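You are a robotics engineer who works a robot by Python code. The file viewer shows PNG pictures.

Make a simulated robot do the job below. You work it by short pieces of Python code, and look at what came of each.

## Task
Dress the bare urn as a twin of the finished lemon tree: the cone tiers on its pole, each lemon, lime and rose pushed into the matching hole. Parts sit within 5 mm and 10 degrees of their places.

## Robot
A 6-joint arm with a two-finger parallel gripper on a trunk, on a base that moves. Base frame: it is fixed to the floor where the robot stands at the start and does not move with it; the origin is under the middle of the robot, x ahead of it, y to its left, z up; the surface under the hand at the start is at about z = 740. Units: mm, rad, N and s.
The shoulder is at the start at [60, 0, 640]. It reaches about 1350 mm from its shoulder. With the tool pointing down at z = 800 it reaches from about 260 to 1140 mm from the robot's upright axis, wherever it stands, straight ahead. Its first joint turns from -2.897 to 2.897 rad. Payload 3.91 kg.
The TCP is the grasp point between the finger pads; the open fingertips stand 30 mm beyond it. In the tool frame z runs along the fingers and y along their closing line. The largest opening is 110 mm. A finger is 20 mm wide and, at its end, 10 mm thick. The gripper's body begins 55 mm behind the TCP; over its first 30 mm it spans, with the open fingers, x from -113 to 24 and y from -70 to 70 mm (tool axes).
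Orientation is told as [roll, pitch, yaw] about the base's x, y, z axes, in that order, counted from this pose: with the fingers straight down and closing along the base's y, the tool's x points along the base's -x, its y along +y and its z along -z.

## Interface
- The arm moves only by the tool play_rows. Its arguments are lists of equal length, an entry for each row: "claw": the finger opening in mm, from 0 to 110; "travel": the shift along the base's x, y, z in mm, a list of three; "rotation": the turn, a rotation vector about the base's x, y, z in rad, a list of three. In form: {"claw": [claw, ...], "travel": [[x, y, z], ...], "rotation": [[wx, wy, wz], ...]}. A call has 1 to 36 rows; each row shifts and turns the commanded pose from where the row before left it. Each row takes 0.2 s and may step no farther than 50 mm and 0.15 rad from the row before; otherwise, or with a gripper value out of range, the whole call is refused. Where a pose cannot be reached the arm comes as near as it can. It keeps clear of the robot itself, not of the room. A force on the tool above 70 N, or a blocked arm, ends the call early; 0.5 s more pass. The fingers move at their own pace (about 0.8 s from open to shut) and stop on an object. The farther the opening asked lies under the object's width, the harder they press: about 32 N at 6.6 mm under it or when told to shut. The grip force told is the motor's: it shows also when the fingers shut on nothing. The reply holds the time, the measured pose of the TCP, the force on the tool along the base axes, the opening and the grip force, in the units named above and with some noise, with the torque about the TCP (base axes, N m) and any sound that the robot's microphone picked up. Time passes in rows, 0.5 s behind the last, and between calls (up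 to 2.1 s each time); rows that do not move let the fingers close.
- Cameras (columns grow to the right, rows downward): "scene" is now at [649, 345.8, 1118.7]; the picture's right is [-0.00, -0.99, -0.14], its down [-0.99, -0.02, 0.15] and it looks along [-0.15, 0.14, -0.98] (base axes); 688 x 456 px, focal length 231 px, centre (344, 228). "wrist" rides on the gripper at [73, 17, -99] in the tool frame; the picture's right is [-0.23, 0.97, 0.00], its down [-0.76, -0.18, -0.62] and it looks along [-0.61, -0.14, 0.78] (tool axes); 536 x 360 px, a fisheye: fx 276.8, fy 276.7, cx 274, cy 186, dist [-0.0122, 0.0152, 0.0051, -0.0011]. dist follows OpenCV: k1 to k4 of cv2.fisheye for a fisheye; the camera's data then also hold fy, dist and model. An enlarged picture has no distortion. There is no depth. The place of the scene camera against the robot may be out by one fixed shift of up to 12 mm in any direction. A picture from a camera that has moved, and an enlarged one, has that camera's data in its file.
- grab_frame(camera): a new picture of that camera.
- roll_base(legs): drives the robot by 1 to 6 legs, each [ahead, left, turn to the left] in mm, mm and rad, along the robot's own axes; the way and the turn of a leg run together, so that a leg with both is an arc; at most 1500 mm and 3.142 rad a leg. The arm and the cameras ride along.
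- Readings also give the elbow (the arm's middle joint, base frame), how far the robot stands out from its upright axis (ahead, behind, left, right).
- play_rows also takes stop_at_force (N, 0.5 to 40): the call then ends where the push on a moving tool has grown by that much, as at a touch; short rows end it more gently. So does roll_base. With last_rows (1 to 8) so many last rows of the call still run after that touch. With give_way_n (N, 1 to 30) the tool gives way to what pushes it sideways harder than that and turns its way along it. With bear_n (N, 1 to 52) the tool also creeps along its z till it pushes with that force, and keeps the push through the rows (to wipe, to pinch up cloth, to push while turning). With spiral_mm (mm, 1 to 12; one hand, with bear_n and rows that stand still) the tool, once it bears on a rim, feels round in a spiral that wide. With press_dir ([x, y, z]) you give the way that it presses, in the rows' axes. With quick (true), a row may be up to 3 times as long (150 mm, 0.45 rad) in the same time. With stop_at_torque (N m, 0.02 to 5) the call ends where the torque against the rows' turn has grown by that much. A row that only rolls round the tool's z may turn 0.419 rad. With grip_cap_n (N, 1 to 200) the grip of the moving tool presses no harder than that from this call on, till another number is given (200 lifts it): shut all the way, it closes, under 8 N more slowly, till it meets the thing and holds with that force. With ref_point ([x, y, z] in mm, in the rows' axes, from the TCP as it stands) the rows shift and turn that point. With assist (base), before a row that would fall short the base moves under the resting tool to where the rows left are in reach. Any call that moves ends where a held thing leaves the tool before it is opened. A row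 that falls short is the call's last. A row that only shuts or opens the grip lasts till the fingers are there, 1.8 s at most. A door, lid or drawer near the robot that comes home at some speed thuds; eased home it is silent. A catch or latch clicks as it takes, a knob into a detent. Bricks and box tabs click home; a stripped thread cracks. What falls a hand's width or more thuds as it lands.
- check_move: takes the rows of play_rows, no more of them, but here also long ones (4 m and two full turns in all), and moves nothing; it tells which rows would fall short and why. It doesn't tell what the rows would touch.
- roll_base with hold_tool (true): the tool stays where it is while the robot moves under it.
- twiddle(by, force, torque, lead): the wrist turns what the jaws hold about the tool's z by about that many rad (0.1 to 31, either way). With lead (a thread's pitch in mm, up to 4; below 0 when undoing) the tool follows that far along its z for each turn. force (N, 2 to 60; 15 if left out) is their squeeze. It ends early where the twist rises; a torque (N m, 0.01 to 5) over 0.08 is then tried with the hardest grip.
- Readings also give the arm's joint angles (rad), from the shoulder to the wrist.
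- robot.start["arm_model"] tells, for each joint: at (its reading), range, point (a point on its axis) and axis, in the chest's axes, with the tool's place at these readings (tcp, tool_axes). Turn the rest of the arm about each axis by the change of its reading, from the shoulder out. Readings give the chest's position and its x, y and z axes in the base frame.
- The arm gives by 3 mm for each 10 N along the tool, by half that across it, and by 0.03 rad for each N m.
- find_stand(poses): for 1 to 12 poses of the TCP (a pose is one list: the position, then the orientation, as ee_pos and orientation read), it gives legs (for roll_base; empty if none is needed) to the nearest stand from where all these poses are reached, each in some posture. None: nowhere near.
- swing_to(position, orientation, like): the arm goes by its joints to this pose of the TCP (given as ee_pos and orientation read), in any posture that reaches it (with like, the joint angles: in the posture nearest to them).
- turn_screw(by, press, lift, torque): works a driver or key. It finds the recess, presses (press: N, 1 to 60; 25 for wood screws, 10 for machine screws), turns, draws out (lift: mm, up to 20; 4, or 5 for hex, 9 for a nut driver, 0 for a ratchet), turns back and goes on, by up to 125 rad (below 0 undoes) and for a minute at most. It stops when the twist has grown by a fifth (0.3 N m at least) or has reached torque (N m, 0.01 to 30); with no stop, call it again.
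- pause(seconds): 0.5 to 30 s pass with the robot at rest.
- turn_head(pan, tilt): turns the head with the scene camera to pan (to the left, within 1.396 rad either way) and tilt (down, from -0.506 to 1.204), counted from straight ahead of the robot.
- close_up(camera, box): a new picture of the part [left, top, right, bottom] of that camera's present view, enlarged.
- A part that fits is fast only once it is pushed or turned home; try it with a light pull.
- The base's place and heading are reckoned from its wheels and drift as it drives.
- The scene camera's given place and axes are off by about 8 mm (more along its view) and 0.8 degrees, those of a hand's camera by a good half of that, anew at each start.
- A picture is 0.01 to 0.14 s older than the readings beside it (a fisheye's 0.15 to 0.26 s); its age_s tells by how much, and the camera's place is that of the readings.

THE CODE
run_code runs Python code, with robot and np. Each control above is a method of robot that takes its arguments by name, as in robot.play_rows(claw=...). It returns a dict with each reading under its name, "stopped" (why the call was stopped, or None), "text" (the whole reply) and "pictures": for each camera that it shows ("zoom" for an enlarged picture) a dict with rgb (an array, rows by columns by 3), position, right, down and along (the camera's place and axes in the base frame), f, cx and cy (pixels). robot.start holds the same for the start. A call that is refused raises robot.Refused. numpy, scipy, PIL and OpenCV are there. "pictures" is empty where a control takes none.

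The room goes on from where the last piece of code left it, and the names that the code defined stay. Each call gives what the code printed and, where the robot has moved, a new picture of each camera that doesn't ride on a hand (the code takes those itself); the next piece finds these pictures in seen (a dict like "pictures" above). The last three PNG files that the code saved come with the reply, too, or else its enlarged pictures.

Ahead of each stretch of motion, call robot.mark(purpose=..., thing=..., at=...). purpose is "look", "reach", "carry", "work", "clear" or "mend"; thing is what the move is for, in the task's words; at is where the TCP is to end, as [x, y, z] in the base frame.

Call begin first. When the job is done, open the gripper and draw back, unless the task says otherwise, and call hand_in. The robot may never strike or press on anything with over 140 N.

Request:
begin()

```text
The code runs in /workdir/runs/start0.
t: 0.0
ee_pos: [555.4, 329.5, 1102.0]
orientation: [0.0, 0.002, 0.0]
ft_force: [0.4, 1.0, 0.3]
moment: [-0.04, 0.03, 0.0]
opening: 109.8
finger_force: 0.2
joint angles: [-0.586, 0.003, 0.0, 1.511, 0.0, 1.627, 0.586]
elbow: [99.1, 27.7, 1232.4]
robot x, y, heading: [0.9, 0.8, 0.003]
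stands out: [677.0, 305.0, 399.0, 305.0]
chest position: [61.8, 1.0, 640.0]
chest axes: [[1.0, 0.0, -0.0027], [0.0, 1.0, -0.0012], [0.0027, 0.0012, 1.0]]
head pan, tilt: [0.147, 0.148]
at 0 s; pictures: scene
```

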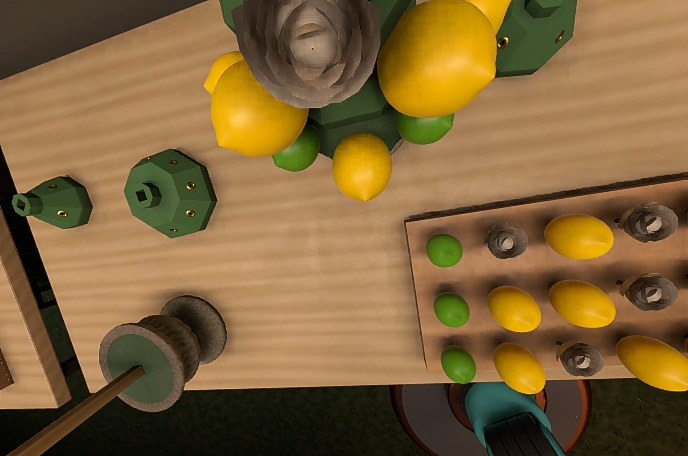

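```python
import json
s=robot.start
for k,v in s.items():
    if k=='pictures':
        for c,p in v.items():
            print(c,{kk:(vv if kk!='rgb' else vv.shape) for kk,vv in p.items()})
    else: print(k,v)
from PIL import Image
w=robot.grab_frame(camera='wrist')
print(w['text'])
for c,p in w['pictures'].items():
    print(c,{kk:(vv if kk!='rgb' else vv.shape) for kk,vv in p.items()})
    Image.fromarray(p['rgb']).resize((1072,720),Image.LANCZOS).save('w0.png')
Image.fromarray(s['pictures']['scene']['rgb']).resize((1376,912),Image.LANCZOS).save('s0.png')
```

```text
stopped None
text t: 0.0
ee_pos: [555.4, 329.5, 1102.0]
orientation: [0.0, 0.002, 0.0]
ft_force: [0.4, 1.0, 0.3]
moment: [-0.04, 0.03, 0.0]
opening: 109.8
finger_force: 0.2
joint angles: [-0.586, 0.003, 0.0, 1.511, 0.0, 1.627, 0.586]
elbow: [99.1, 27.7, 1232.4]
robot x, y, heading: [0.9, 0.8, 0.003]
stands out: [677.0, 305.0, 399.0, 305.0]
chest position: [61.8, 1.0, 640.0]
chest axes: [[1.0, 0.0, -0.0027], [0.0, 1.0, -0.0012], [0.0027, 0.0012, 1.0]]
head pan, tilt: [0.147, 0.148]
t 0.0
ee_pos [555.4, 329.5, 1102.0]
orientation [0.0, 0.002, 0.0]
ft_force [0.4, 1.0, 0.3]
moment [-0.04, 0.03, 0.0]
opening 109.8
finger_force 0.2
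joint angles [-0.586, 0.003, 0.0, 1.511, 0.0, 1.627, 0.586]
elbow [99.1, 27.7, 1232.4]
robot x, y, heading [0.9, 0.8, 0.003]
stands out [677.0, 305.0, 399.0, 305.0]
chest position [61.8, 1.0, 640.0]
chest axes [[1.0, 0.0, -0.0027], [0.0, 1.0, -0.0012], [0.0027, 0.0012, 1.0]]
head pan, tilt [0.147, 0.148]
scene {'position': array([ 649. ,  345.8, 1118.7]), 'right': array([-2.000e-04, -9.894e-01, -1.450e-01]), 'down': array([-0.9889, -0.0214,  0.147 ]), 'along': array([-0.1486,  0.1434, -0.9785]), 'f': 230.6, 'cx': 344.0, 'cy': 228.0, 'age_s': 0.019, 'rgb': (456, 688, 3)}
wrist {'position': array([ 482.2,  347.2, 1201.1]), 'right': array([2.278e-01, 9.737e-01, 5.000e-04]), 'down': array([ 0.7624, -0.1786,  0.6221]), 'along': array([ 0.6058, -0.1413, -0.783 ]), 'f': 276.8, 'cx': 274.0, 'cy': 186.0, 'fy': 276.7, 'dist': array([-0.0122,  0.0152,  0.0051, -0.0011]), 'model': 'fisheye', 'age_s': 0.205, 'rgb': (360, 536, 3)}
arm_model {'at': [-0.58713, 0.00279, 0.0, 1.51128, -0.0007, 1.62595, 0.58713], 'range': [[-2.86234, 2.86234], [-1.46608, 2.05949], [0.0, 0.0], [0.03491, 2.56563], [-2.86234, 2.86234], [-2.00713, 2.00713], [-3.00197, 3.00197]], 'point': [[-1.3, -0.6, -149.3], [-1.7, -0.7, 0.7], [-1.8, -0.7, 178.5], [36.5, 25.1, 593.5], [179.7, 120.4, 650.1], [489.0, 326.2, 672.3], [489.3, 326.3, 602.3]], 'axis': [[0.0027, 0.0012, -1.0], [-0.5539, 0.8326, -0.0005], [0.0, 0.0, 0.0], [-0.5539, 0.8326, -0.0005], [0.8311, 0.553, 0.0597], [-0.5539, 0.8326, -0.0012], [0.0045, 0.0015, -1.0]], 'slides': [False, False, False, False, False, False, False], 'tcp': [489.9, 326.5, 467.3], 'tool_axes': [[-1.0, 0.0001, -0.0045], [0.0, 1.0, 0.0015], [0.0045, 0.0015, -1.0]]}
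taken
wrist {'position': array([ 482.2,  347.2, 1201.1]), 'right': array([2.278e-01, 9.737e-01, 5.000e-04]), 'down': array([ 0.7624, -0.1786,  0.6221]), 'along': array([ 0.6058, -0.1413, -0.783 ]), 'f': 276.8, 'cx': 274.0, 'cy': 186.0, 'fy': 276.7, 'dist': array([-0.0122,  0.0152,  0.0051, -0.0011]), 'model': 'fisheye', 'age_s': 0.205, 'rgb': (360, 536, 3)}
at 0 s; pictures: w0.png, s0.png
```

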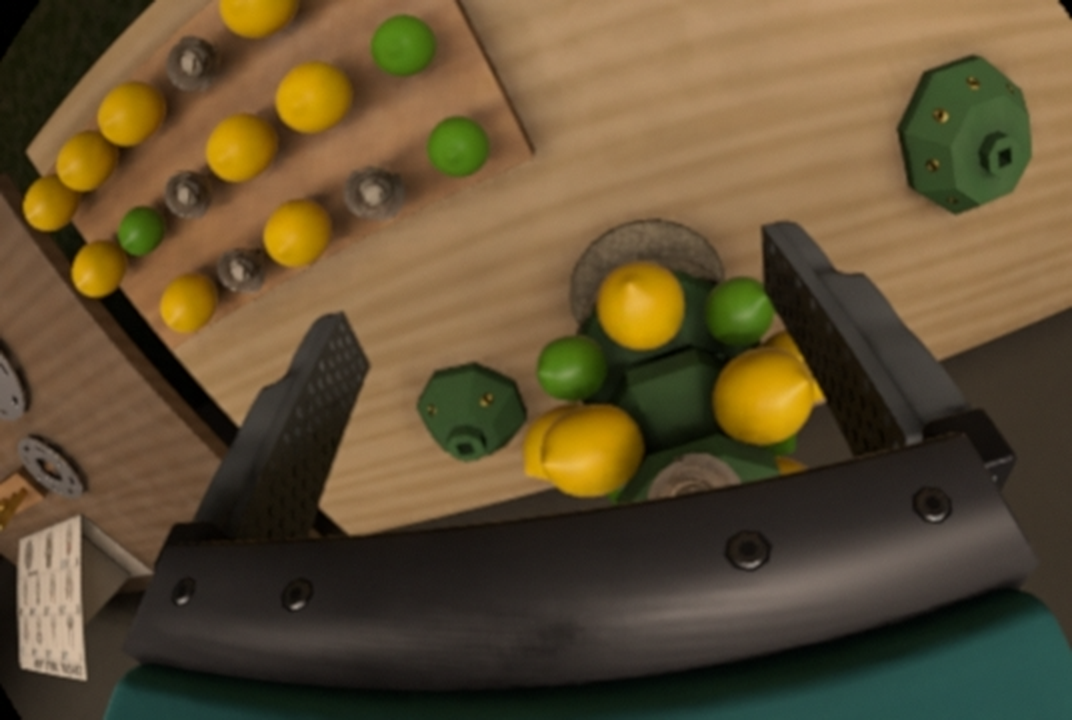

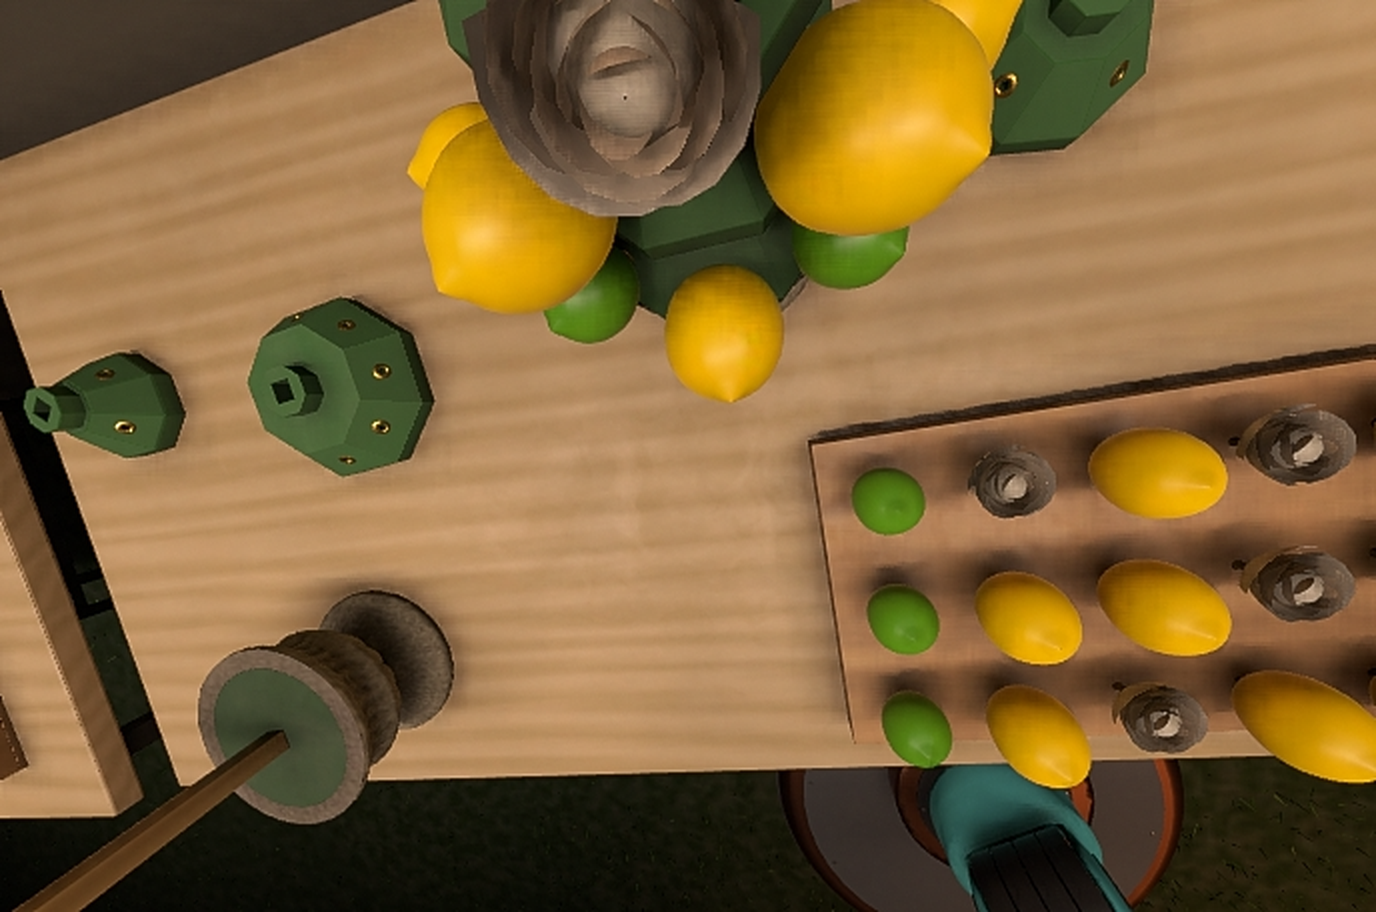

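```python
import numpy as np, cv2, pickle, os
from PIL import Image, ImageDraw
from scipy.spatial.transform import Rotation as Rot
PICS={}
def keep(name,p):
    PICS[name]=p; return p
def save(p,fn,scale=1):
    im=Image.fromarray(p['rgb'])
    if scale!=1: im=im.resize((int(im.width*scale),int(im.height*scale)),Image.LANCZOS)
    im.save(fn)
def zoom(cam,box,name):
    r=robot.close_up(camera=cam,box=list(box))
    p=r['pictures']['zoom']; keep(name,p); return p
keep('s0',s['pictures']['scene']); keep('w0',w['pictures']['wrist'])
p=zoom('scene',[0,130,230,260],'z0_tiers'); print({k:(v if k!='rgb' else v.shape) for k,v in p.items()}); save(p,'a.png')
p=zoom('scene',[0,280,260,456],'z0_urn'); save(p,'b.png')
p=zoom('scene',[400,170,688,400],'z0_tray'); save(p,'c.png')
```

```text
{'position': array([ 649. ,  345.8, 1118.7]), 'right': array([-2.000e-04, -9.894e-01, -1.450e-01]), 'down': array([-0.9889, -0.0214,  0.147 ]), 'along': array([-0.1486,  0.1434, -0.9785]), 'f': 689.7, 'cx': 1029.0, 'cy': 326.7, 'age_s': 0.019, 'rgb': (456, 688, 3)}
at 0 s; pictures: a.png, b.png, c.png
```

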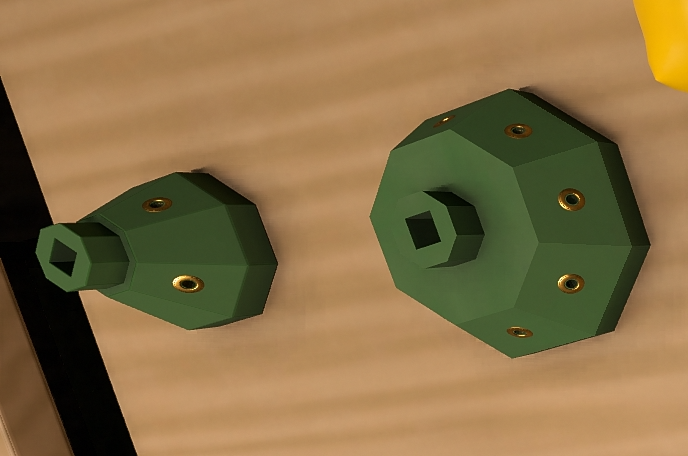

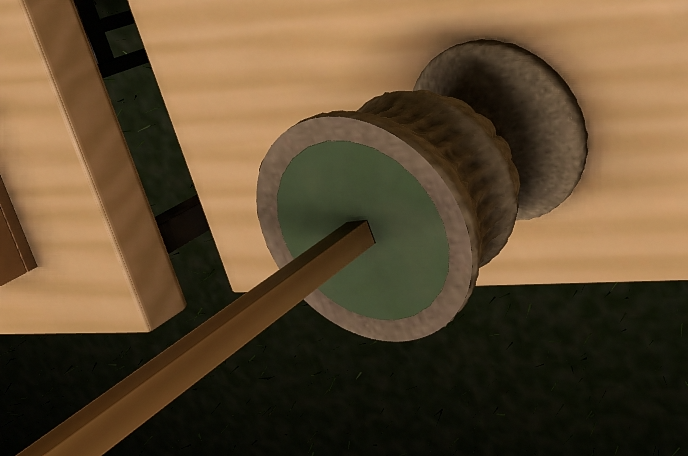

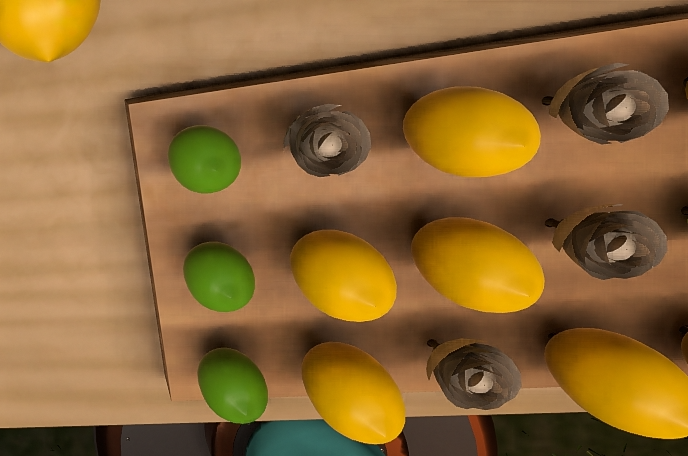

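```python
robot.mark(purpose='look',thing='finished lemon tree and tray',at=[555.4,329.5,1102.0])
r=robot.turn_head(pan=-0.35,tilt=-0.3)
print(r['text'])
p=keep('s1',r['pictures']['scene']) if 'scene' in r['pictures'] else keep('s1',robot.grab_frame(camera='scene')['pictures']['scene'])
print({k:(v if k!='rgb' else v.shape) for k,v in p.items()})
save(p,'a.png',2)
```

```text
t: 1.3
ee_pos: [555.5, 329.6, 1101.6]
orientation: [-0.002, 0.002, 0.0]
ft_force: [-0.3, 0.3, 0.0]
moment: [0.0, -0.01, -0.03]
opening: 109.8
finger_force: 0.1
joint angles: [-0.586, 0.003, 0.0, 1.511, -0.002, 1.627, 0.586]
elbow: [99.1, 27.7, 1232.4]
robot x, y, heading: [0.9, 0.8, 0.003]
stands out: [706.0, 305.0, 399.0, 305.0]
chest position: [61.8, 1.0, 640.0]
chest axes: [[1.0, 0.0, -0.0027], [0.0, 1.0, -0.0012], [0.0027, 0.0012, 1.0]]
head pan, tilt: [-0.351, -0.298]
{'position': array([ 698. ,  294.8, 1137.9]), 'right': array([ 6.000e-04, -9.387e-01,  3.447e-01]), 'down': array([-0.9561, -0.1015, -0.2747]), 'along': array([ 0.2929, -0.3294, -0.8976]), 'f': 230.6, 'cx': 344.0, 'cy': 228.0, 'age_s': 0.046, 'rgb': (456, 688, 3)}
at 1 s; pictures: scene, a.png
```

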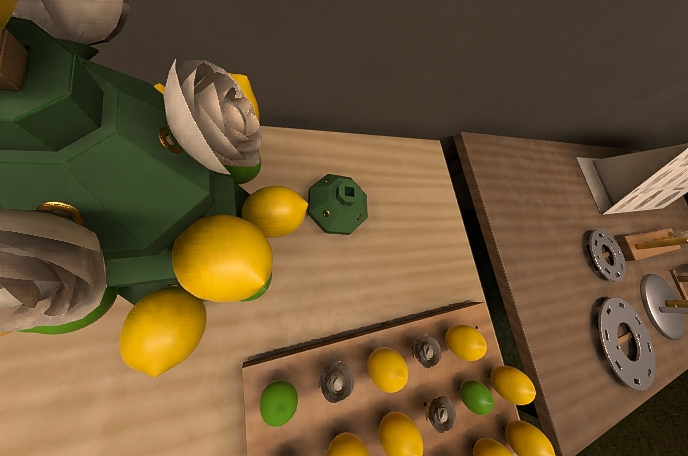

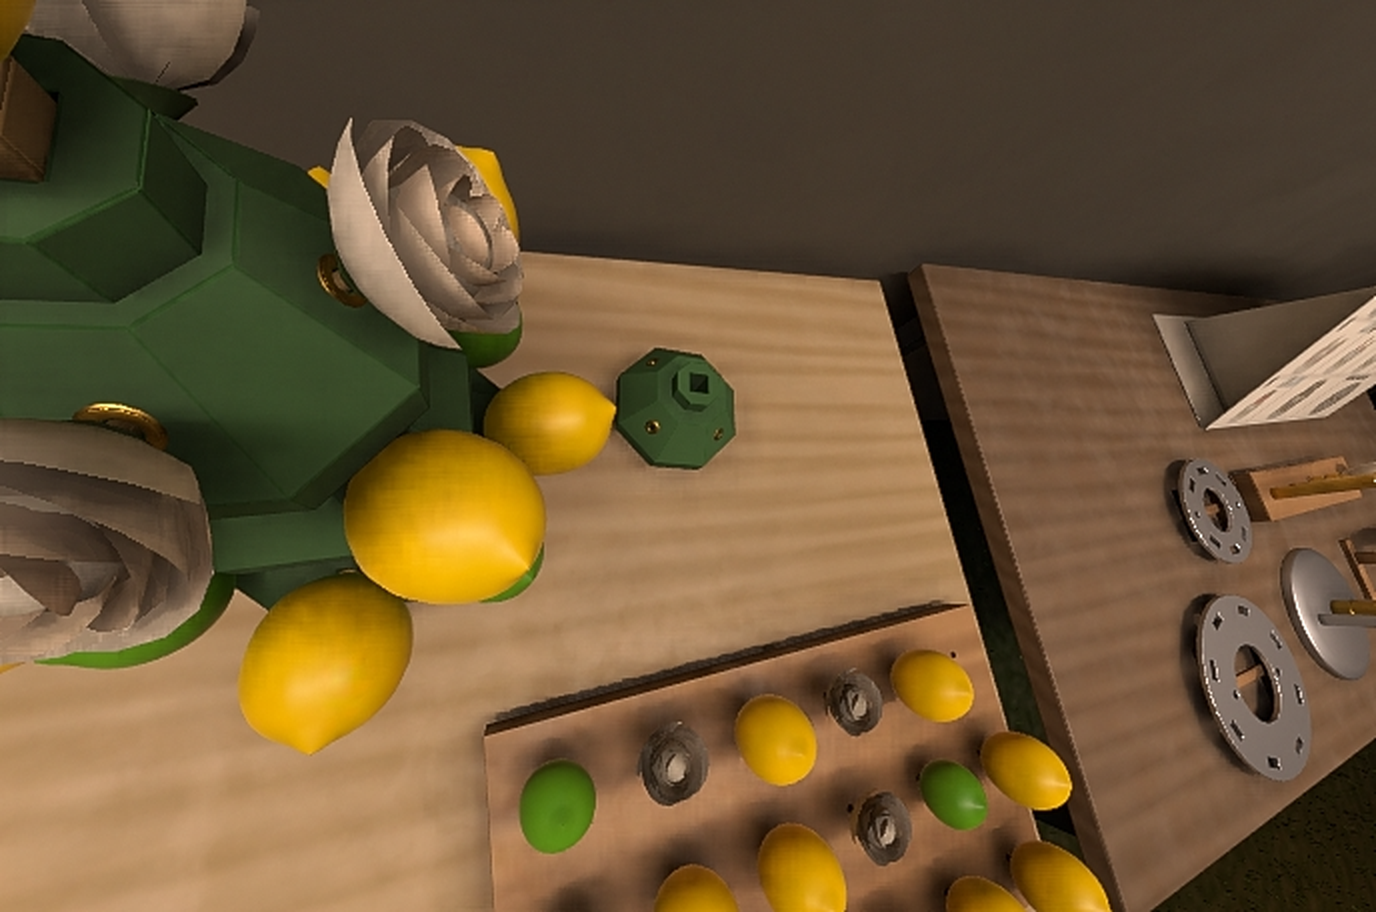

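```python
def axes(p): return np.stack([np.array(p['right']),np.array(p['down']),np.array(p['along'])],1)
def ray(p,u,v):
    if p.get('model')=='fisheye':
        K=np.array([[p['f'],0,p['cx']],[0,p['fy'],p['cy']],[0,0,1.]])
        xd=(u-p['cx'])/p['f']; yd=(v-p['cy'])/p['fy']; td=np.hypot(xd,yd); t=td; k=p['dist']
        for _ in range(20):
            t=t-(t*(1+k[0]*t**2+k[1]*t**4+k[2]*t**6+k[3]*t**8)-td)/(1+3*k[0]*t**2+5*k[1]*t**4+7*k[2]*t**6+9*k[3]*t**8)
        d=np.array([np.sin(t)*xd/max(td,1e-9),np.sin(t)*yd/max(td,1e-9),np.cos(t)])
    else:
        d=np.array([(u-p['cx'])/p['f'],(v-p['cy'])/p['f'],1.])
    d=axes(p)@d
    return np.array(p['position'],float),d/np.linalg.norm(d)
def proj(p,X):
    X=np.atleast_2d(np.array(X,float)); c=(X-np.array(p['position']))@axes(p)
    if p.get('model')=='fisheye':
        r=np.hypot(c[:,0],c[:,1]); t=np.arctan2(r,c[:,2]); k=p['dist']
        td=t*(1+k[0]*t**2+k[1]*t**4+k[2]*t**6+k[3]*t**8)
        return np.stack([p['cx']+p['f']*td*c[:,0]/np.maximum(r,1e-9),p['cy']+p['fy']*td*c[:,1]/np.maximum(r,1e-9)],1)
    return np.stack([p['cx']+p['f']*c[:,0]/c[:,2],p['cy']+p['f']*c[:,1]/c[:,2]],1)
def onz(p,u,v,z):
    o,d=ray(p,u,v); return o+d*(z-o[2])/d[2]
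def tri(obs):
    A=np.zeros((3,3)); b=np.zeros(3); L=[]
    for p,u,v in obs:
        if isinstance(p,str): p=PICS[p]
        o,d=ray(p,u,v); M=np.eye(3)-np.outer(d,d); A+=M; b+=M@o; L.append((o,M))
    X=np.linalg.solve(A,b)
    return X.round(1),[round(float(np.linalg.norm(M@(X-o))),1) for o,M in L]
np.set_printoptions(suppress=True,precision=3,linewidth=160)
print('big tier bore',tri([('s0',141,195.5),('w0',1003/2,156/2)]))
print('mid tier bore',tri([('s1',349,191.5),('w0',466/2,447/2)]))
print('tray corner',tri([('s0',404.5,221),('w0',533/2,153/2),('s1',243,368)]))
print('lime',tri([('s0',444,250.5),('w0',458/2,146/2),('s1',279,403)]))
print('rose tray',tri([('s0',507,242),('w0',373/2,190/2),('s1',338,382)]))
print('near rose top tier',tri([('s0',312,47),('w0',692/2,495/2)]))
print('bottom lemon tip',tri([('s0',365.5,200),('w0',633/2,283/2),('s1',155,376)]))
print('mid lemon tip R',tri([('s0',494,75),('w0',541/2,455/2),('s1',267,288)]))
print('mid lemon tip L',tri([('s0',221,144),('w0',815/2,386/2)]))
s0=PICS['s0']; s1=PICS['s1']
print('urn foot',onz(s0,194,329,745),'small tier',onz(s0,68,203,740))
print('table corners',onz(s0,90,392,740),onz(s1,440,141,740),onz(s0,0,80,740),onz(s0,688,378,740))
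print('pole base at z', [onz(s0,140,371,z) for z in (850,870,890)])
```

```text
big tier bore (array([646.9, 743.3, 783.8]), [4.4, 4.4])
mid tier bore (array([879.4, 161.3, 792. ]), [2.6, 2.6])
tray corner (array([605. , 303.4, 742.4]), [0.3, 2.3, 2.2])
lime (array([572.2, 254.9, 791. ]), [1.6, 1.8, 1.4])
rose tray (array([587.2, 177.8, 792.5]), [2.1, 2.4, 1.7])
near rose top tier (array([ 695. ,  367.6, 1040.1]), [0.1, 0.1])
bottom lemon tip (array([645.2, 357.2, 919.5]), [2.0, 3.0, 2.2])
mid lemon tip R (array([705.1, 290.4, 987.2]), [1.2, 0.7, 1.8])
mid lemon tip L (array([678.3, 439.6, 995.6]), [5.3, 5.3])
urn foot [383.882 700.269 745.   ] small tier [630.016 959.326 740.   ]
table corners [197.432 991.588 740.   ] [1097.981 -122.327  740.   ] [ 864.041 1067.831  740.   ] [ 376.08  -118.096  740.   ]
pole base at z [array([379.382, 701.699, 850.   ]), array([399.45 , 675.208, 870.   ]), array([419.519, 648.718, 890.   ])]
at 1 s; pictures: none, as the robot has not moved
```

```python
def Rtool(o):  # tool rotation from [roll,pitch,yaw]
    return Rot.from_euler('xyz',o).as_matrix()@np.diag([-1.,1,-1])
def ori(R): return Rot.from_matrix(R@np.diag([-1.,1,-1])).as_euler('xyz')
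def brief(r):
    print({k:r[k] for k in ('t','ee_pos','orientation','ft_force','opening','finger_force','stopped') if k in r})
robot.mark(purpose='look',thing='finished lemon tree',at=[555.4,329.5,1282.0])
dz=np.diff(180*(0.5-0.5*np.cos(np.linspace(0,np.pi,8))))
r=robot.play_rows(claw=[110]*7,travel=[[0,0,float(z)] for z in dz],rotation=[[0,0,0]]*7)
print(r['text'])
p=robot.grab_frame(camera='scene')['pictures']['scene']; keep('s2',p)
print({k:(v if k!='rgb' else v.shape) for k,v in p.items()})
q=robot.grab_frame(camera='wrist')['pictures']['wrist']; keep('w2',q)
save(q,'b.png',2)
```

```text
t: 4.1
ee_pos: [554.6, 327.6, 1284.8]
orientation: [-0.002, 0.002, 0.0]
ft_force: [-0.3, -0.2, 0.3]
moment: [0.02, -0.04, -0.01]
opening: 109.8
finger_force: 0.0
joint angles: [-0.586, 0.106, 0.0, 1.04, -0.002, 1.993, 0.586]
elbow: [152.5, 58.9, 1223.2]
joints allow a turn about the tool's z of: [1.745, -2.967]
robot x, y, heading: [0.9, 0.8, 0.003]
stands out: [705.0, 305.0, 398.0, 305.0]
chest position: [61.9, 1.1, 640.0]
chest axes: [[1.0, 0.0, -0.0029], [0.0, 1.0, -0.0013], [0.0029, 0.0013, 1.0]]
head pan, tilt: [-0.351, -0.298]
{'position': array([ 696.8,  293.2, 1319.8]), 'right': array([ 0.001, -0.939,  0.345]), 'down': array([-0.956, -0.102, -0.275]), 'along': array([ 0.293, -0.329, -0.898]), 'f': 230.6, 'cx': 344.0, 'cy': 228.0, 'age_s': 0.047, 'rgb': (456, 688, 3)}
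at 4 s; pictures: scene, b.png
```

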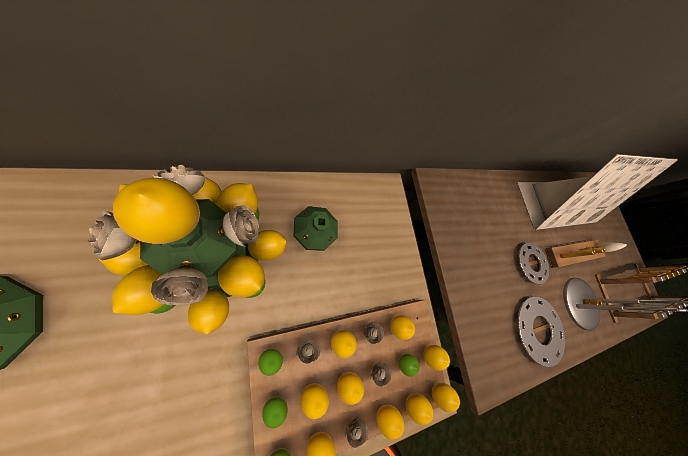

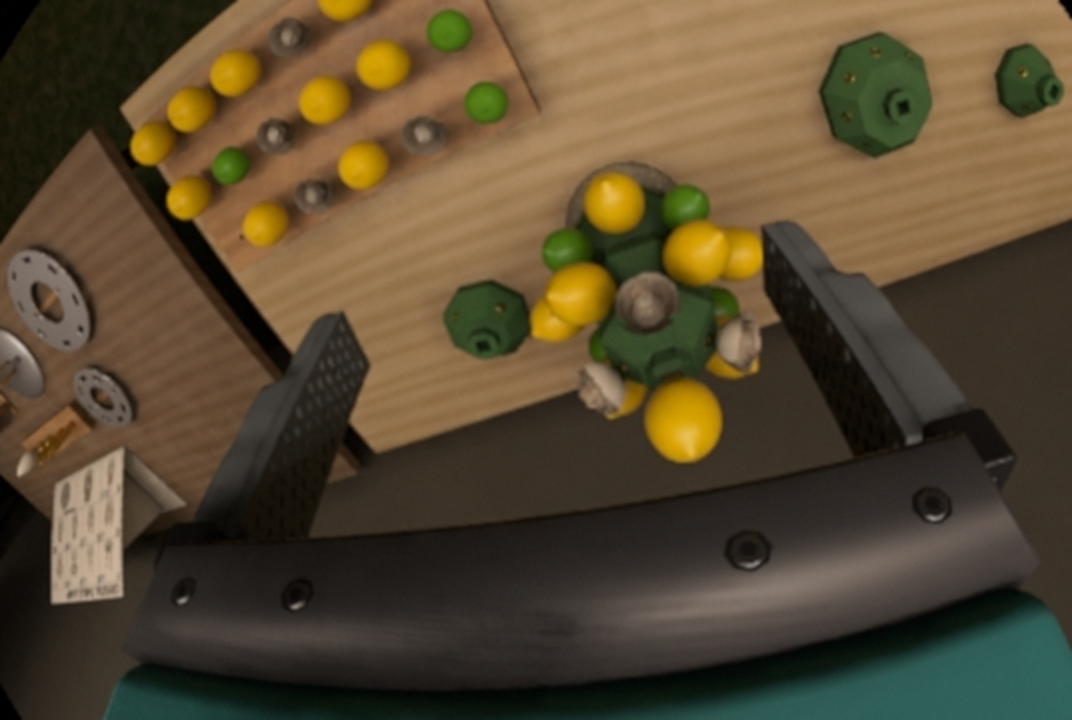

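```python
import time
STATE={'r':r}
def mosaic(name,k=4,cam='scene'):
    W,H=(688,456)
    base=robot.grab_frame(camera=cam)['pictures'][cam]
    big=np.zeros((H*k,W*k,3),np.uint8)
    for i in range(k):
        for j in range(k):
            z=robot.close_up(camera=cam,box=[W*i/k,H*j/k,W*(i+1)/k,H*(j+1)/k])['pictures']['zoom']
            if (i,j)==(0,0): z0=z
            big[H*j:H*(j+1),W*i:W*(i+1)]=z['rgb']
            if (i,j) in((0,0),(1,1)): print(i,j,z['f'],z['cx'],z['cy'],z['position'])
    p=dict(z0); p['rgb']=big; p['state']={k:v for k,v in STATE['r'].items() if k not in('pictures','text')}
    return keep(name,p)
t0=time.time()
p=mosaic('m2'); print(time.time()-t0)
def crop(p,box,fn,scale=1,grid=0):
    if isinstance(p,str): p=PICS[p]
    box=[int(b) for b in box]
    im=Image.fromarray(p['rgb']).crop(box)
    im=im.resize((int(im.width*scale),int(im.height*scale)),Image.LANCZOS)
    if grid:
        d=ImageDraw.Draw(im)
        for x in range((box[0]//grid+1)*grid,box[2],grid):
            d.line([((x-box[0])*scale,0),((x-box[0])*scale,8)],fill='white'); d.text(((x-box[0])*scale+2,8),str(x),fill='white')
        for y in range((box[1]//grid+1)*grid,box[3],grid):
            d.line([(0,(y-box[1])*scale),(8,(y-box[1])*scale)],fill='white'); d.text((10,(y-box[1])*scale-5),str(y),fill='white')
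    if fn: im.save(fn)
    return im
crop(p,[300,600,1450,1400],'a.png',1,100)
crop(p,[950,1150,1900,1824],'b.png',1.3,100)
```

```text
0 0 922.2 1376.0 912.0 [ 696.8  293.2 1319.8]
1 1 922.2 688.0 456.0 [ 696.8  293.2 1319.8]
11.522974729537964
at 4 s; pictures: a.png, b.png
```

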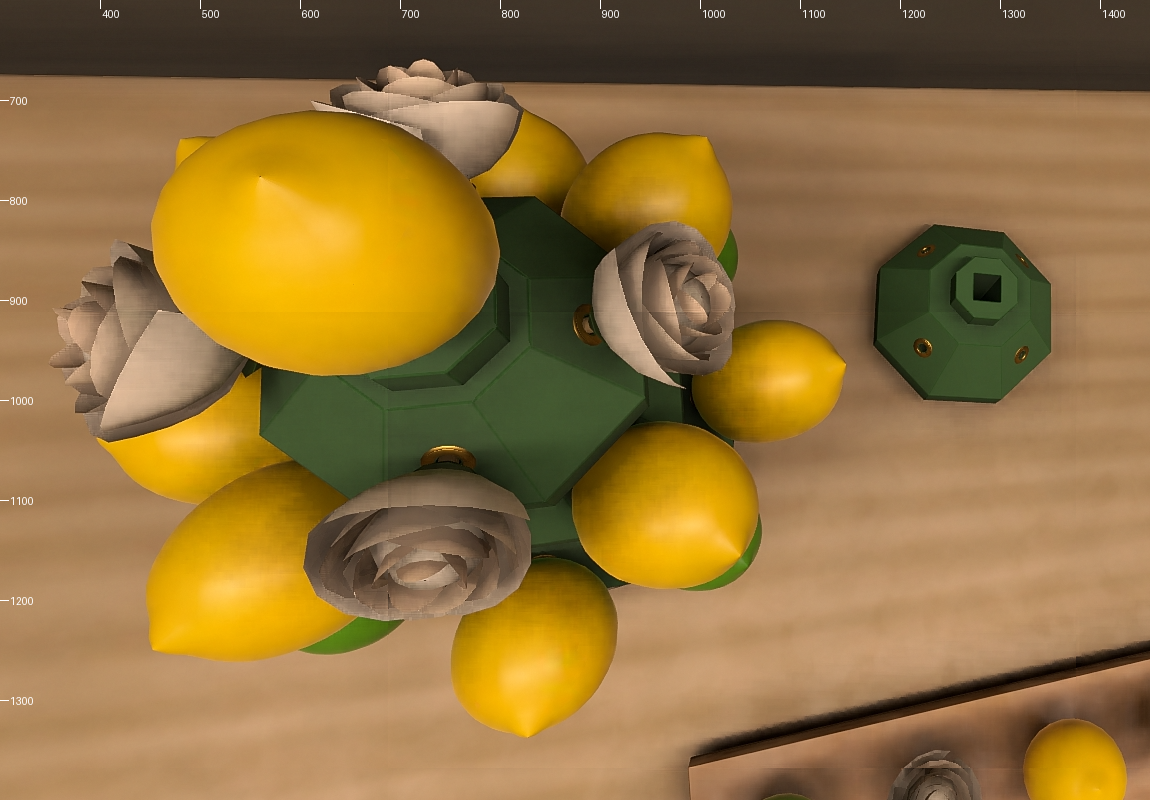

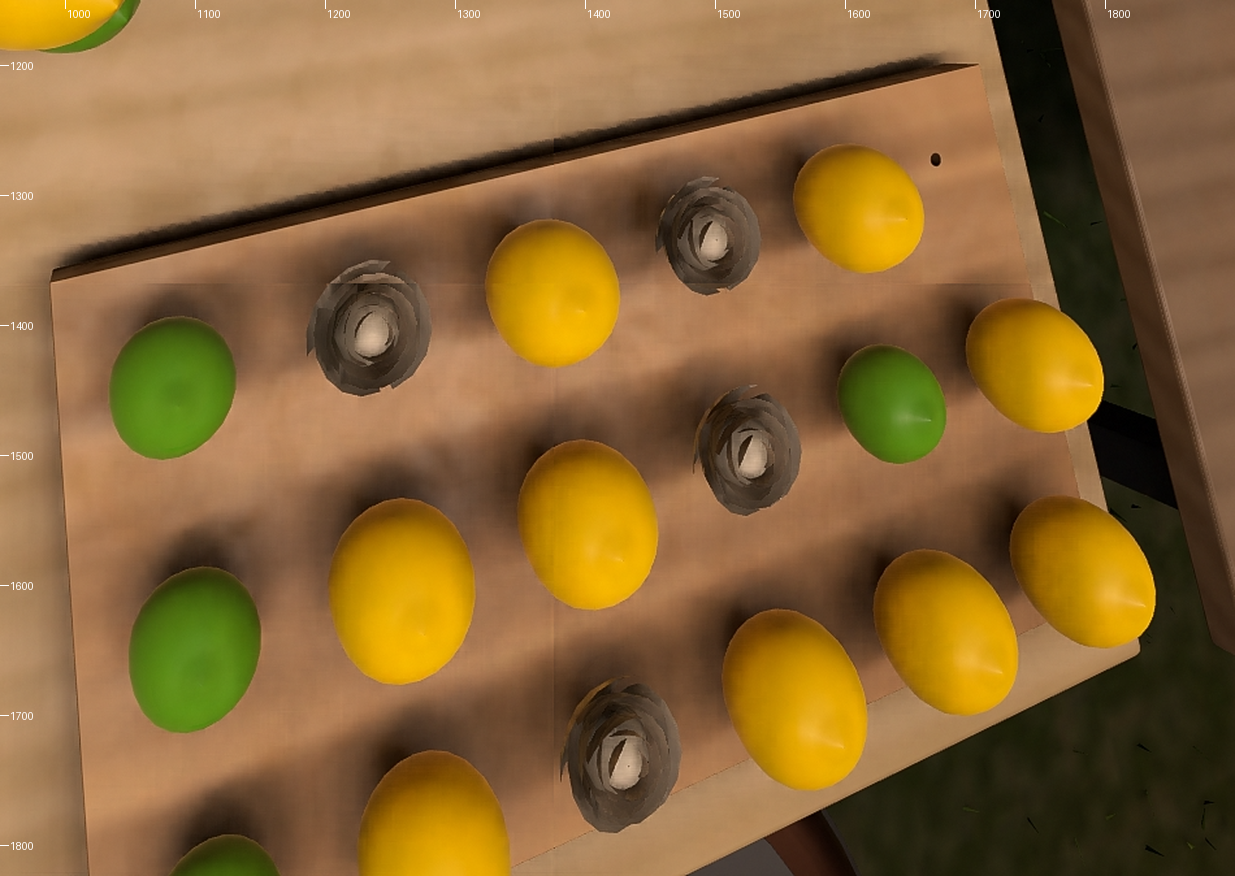

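```python
robot.mark(purpose='look',thing='bare urn, tiers and tray',at=[554.6,327.6,1284.8])
r=robot.turn_head(pan=0.0,tilt=0.42); STATE['r']=r
print(r['text'])
def mosaic(name,k=4,cam='scene'):
    W,H=(688,456)
    big=np.zeros((H*k,W*k,3),np.uint8)
    for i in range(k):
        for j in range(k):
            z=robot.close_up(camera=cam,box=[W*i/k,H*j/k,W*(i+1)/k,H*(j+1)/k])['pictures']['zoom']
            if (i,j)==(0,0): z0=z
            big[H*j:H*(j+1),W*i:W*(i+1)]=z['rgb']
    p=dict(z0); p['rgb']=big; p['state']={k:v for k,v in STATE['r'].items() if k not in('pictures','text')}
    return keep(name,p)
p=mosaic('m3'); print({k:v for k,v in p.items() if k not in('rgb','state')})
save(p,'a.png',0.55)
q=robot.grab_frame(camera='wrist')['pictures']['wrist']; keep('w3',q); save(q,'b.png',2)
```

```text
t: 5.5
ee_pos: [554.7, 327.6, 1284.7]
orientation: [-0.002, 0.002, 0.0]
ft_force: [0.0, 0.4, -0.1]
moment: [-0.01, 0.01, 0.01]
opening: 109.8
finger_force: 0.1
joint angles: [-0.586, 0.106, 0.0, 1.04, -0.002, 1.993, 0.586]
elbow: [152.5, 58.9, 1223.2]
robot x, y, heading: [0.9, 0.8, 0.003]
stands out: [669.0, 305.0, 398.0, 305.0]
chest position: [62.0, 1.1, 640.0]
chest axes: [[1.0, 0.0, -0.0029], [0.0, 1.0, -0.0013], [0.0029, 0.0013, 1.0]]
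head pan, tilt: [-0.002, 0.422]
{'position': array([ 616.6,  327.4, 1301. ]), 'right': array([ 0.   , -1.   ,  0.003]), 'down': array([-0.912,  0.001,  0.411]), 'along': array([-0.411, -0.003, -0.912]), 'f': 922.2, 'cx': 1376.0, 'cy': 912.0, 'age_s': 0.024}
at 6 s; pictures: scene, a.png, b.png
```

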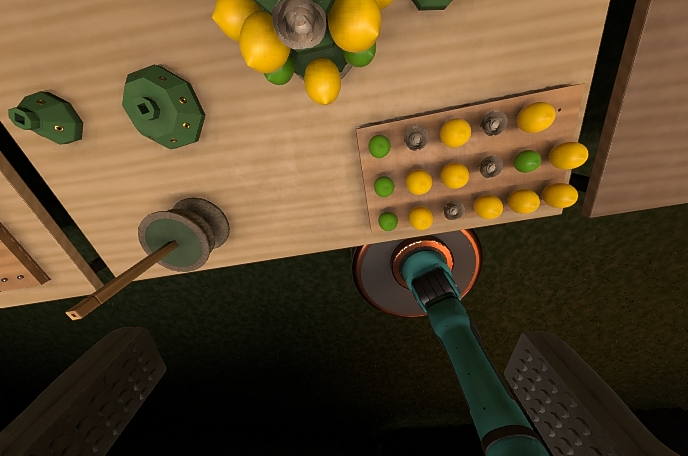

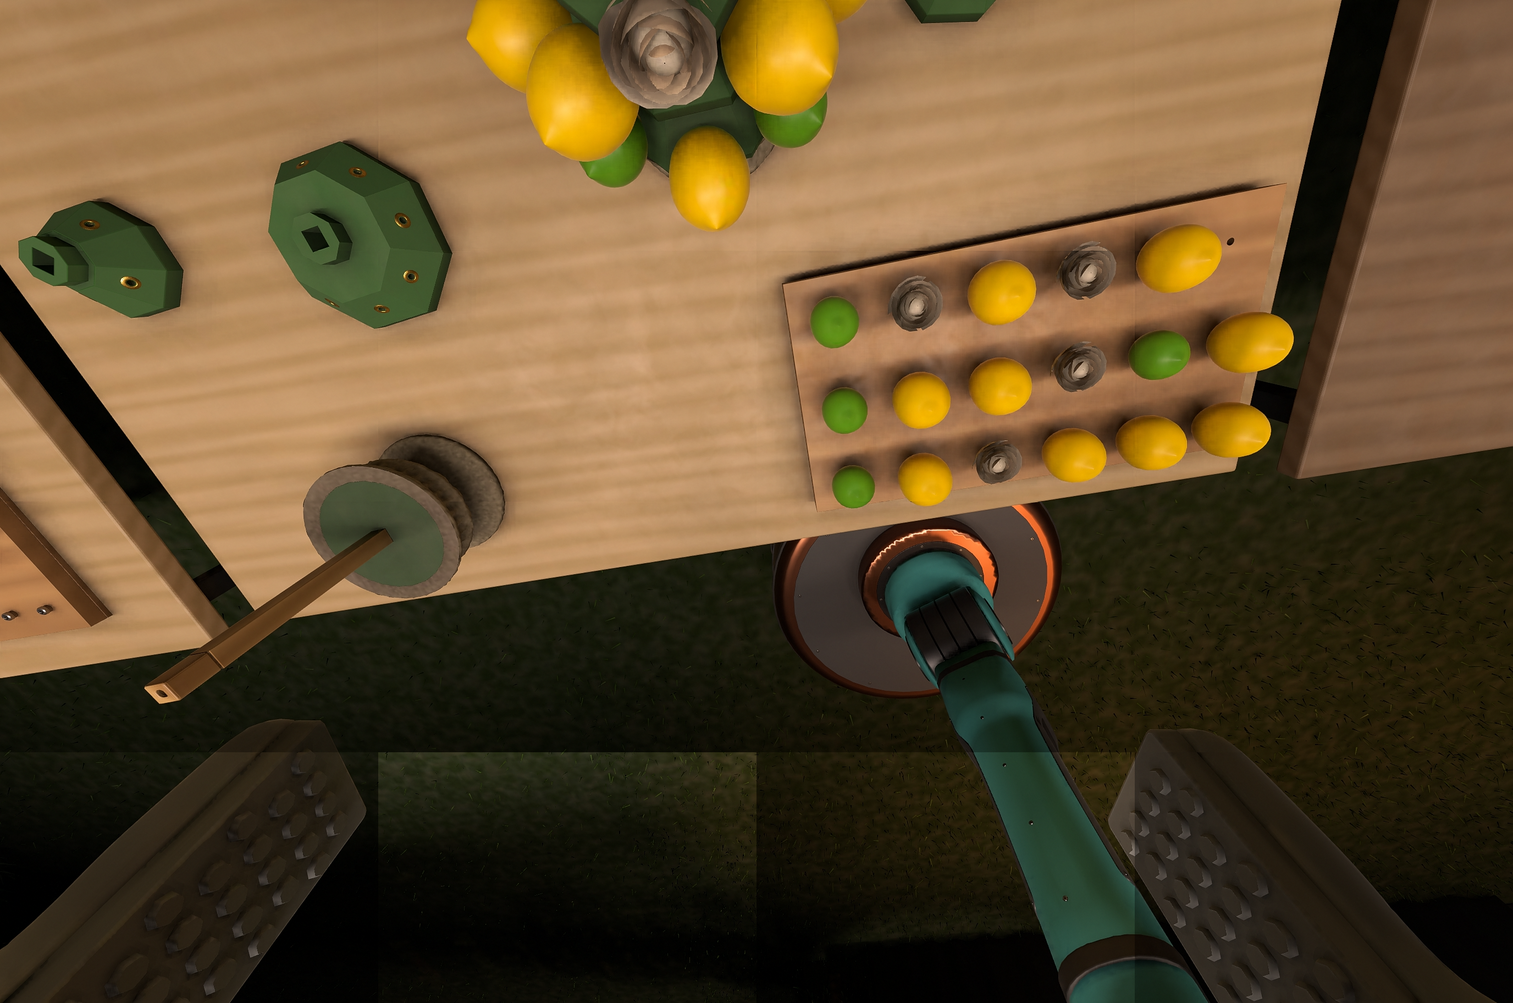

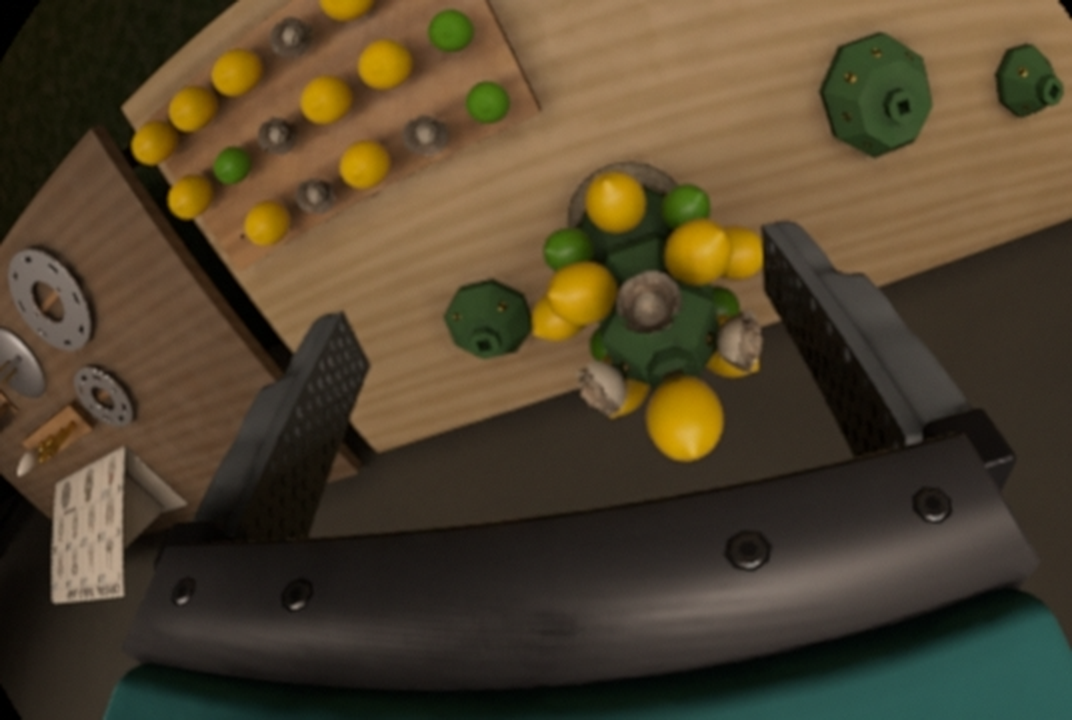

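```python
p=zoom('scene',[55,230,185,330],'z3_pole'); save(p,'a.png',1.6)
crop('m3',[0,220,860,620],'b.png',1.7,50)
im=np.array(crop('m3',[300,1280,2500,1824],None,0.7,100)).astype(float)
Image.fromarray((255*(im/255)**0.6).astype(np.uint8)).save('c.png')
```

```text
at 6 s; pictures: a.png, b.png, c.png
```

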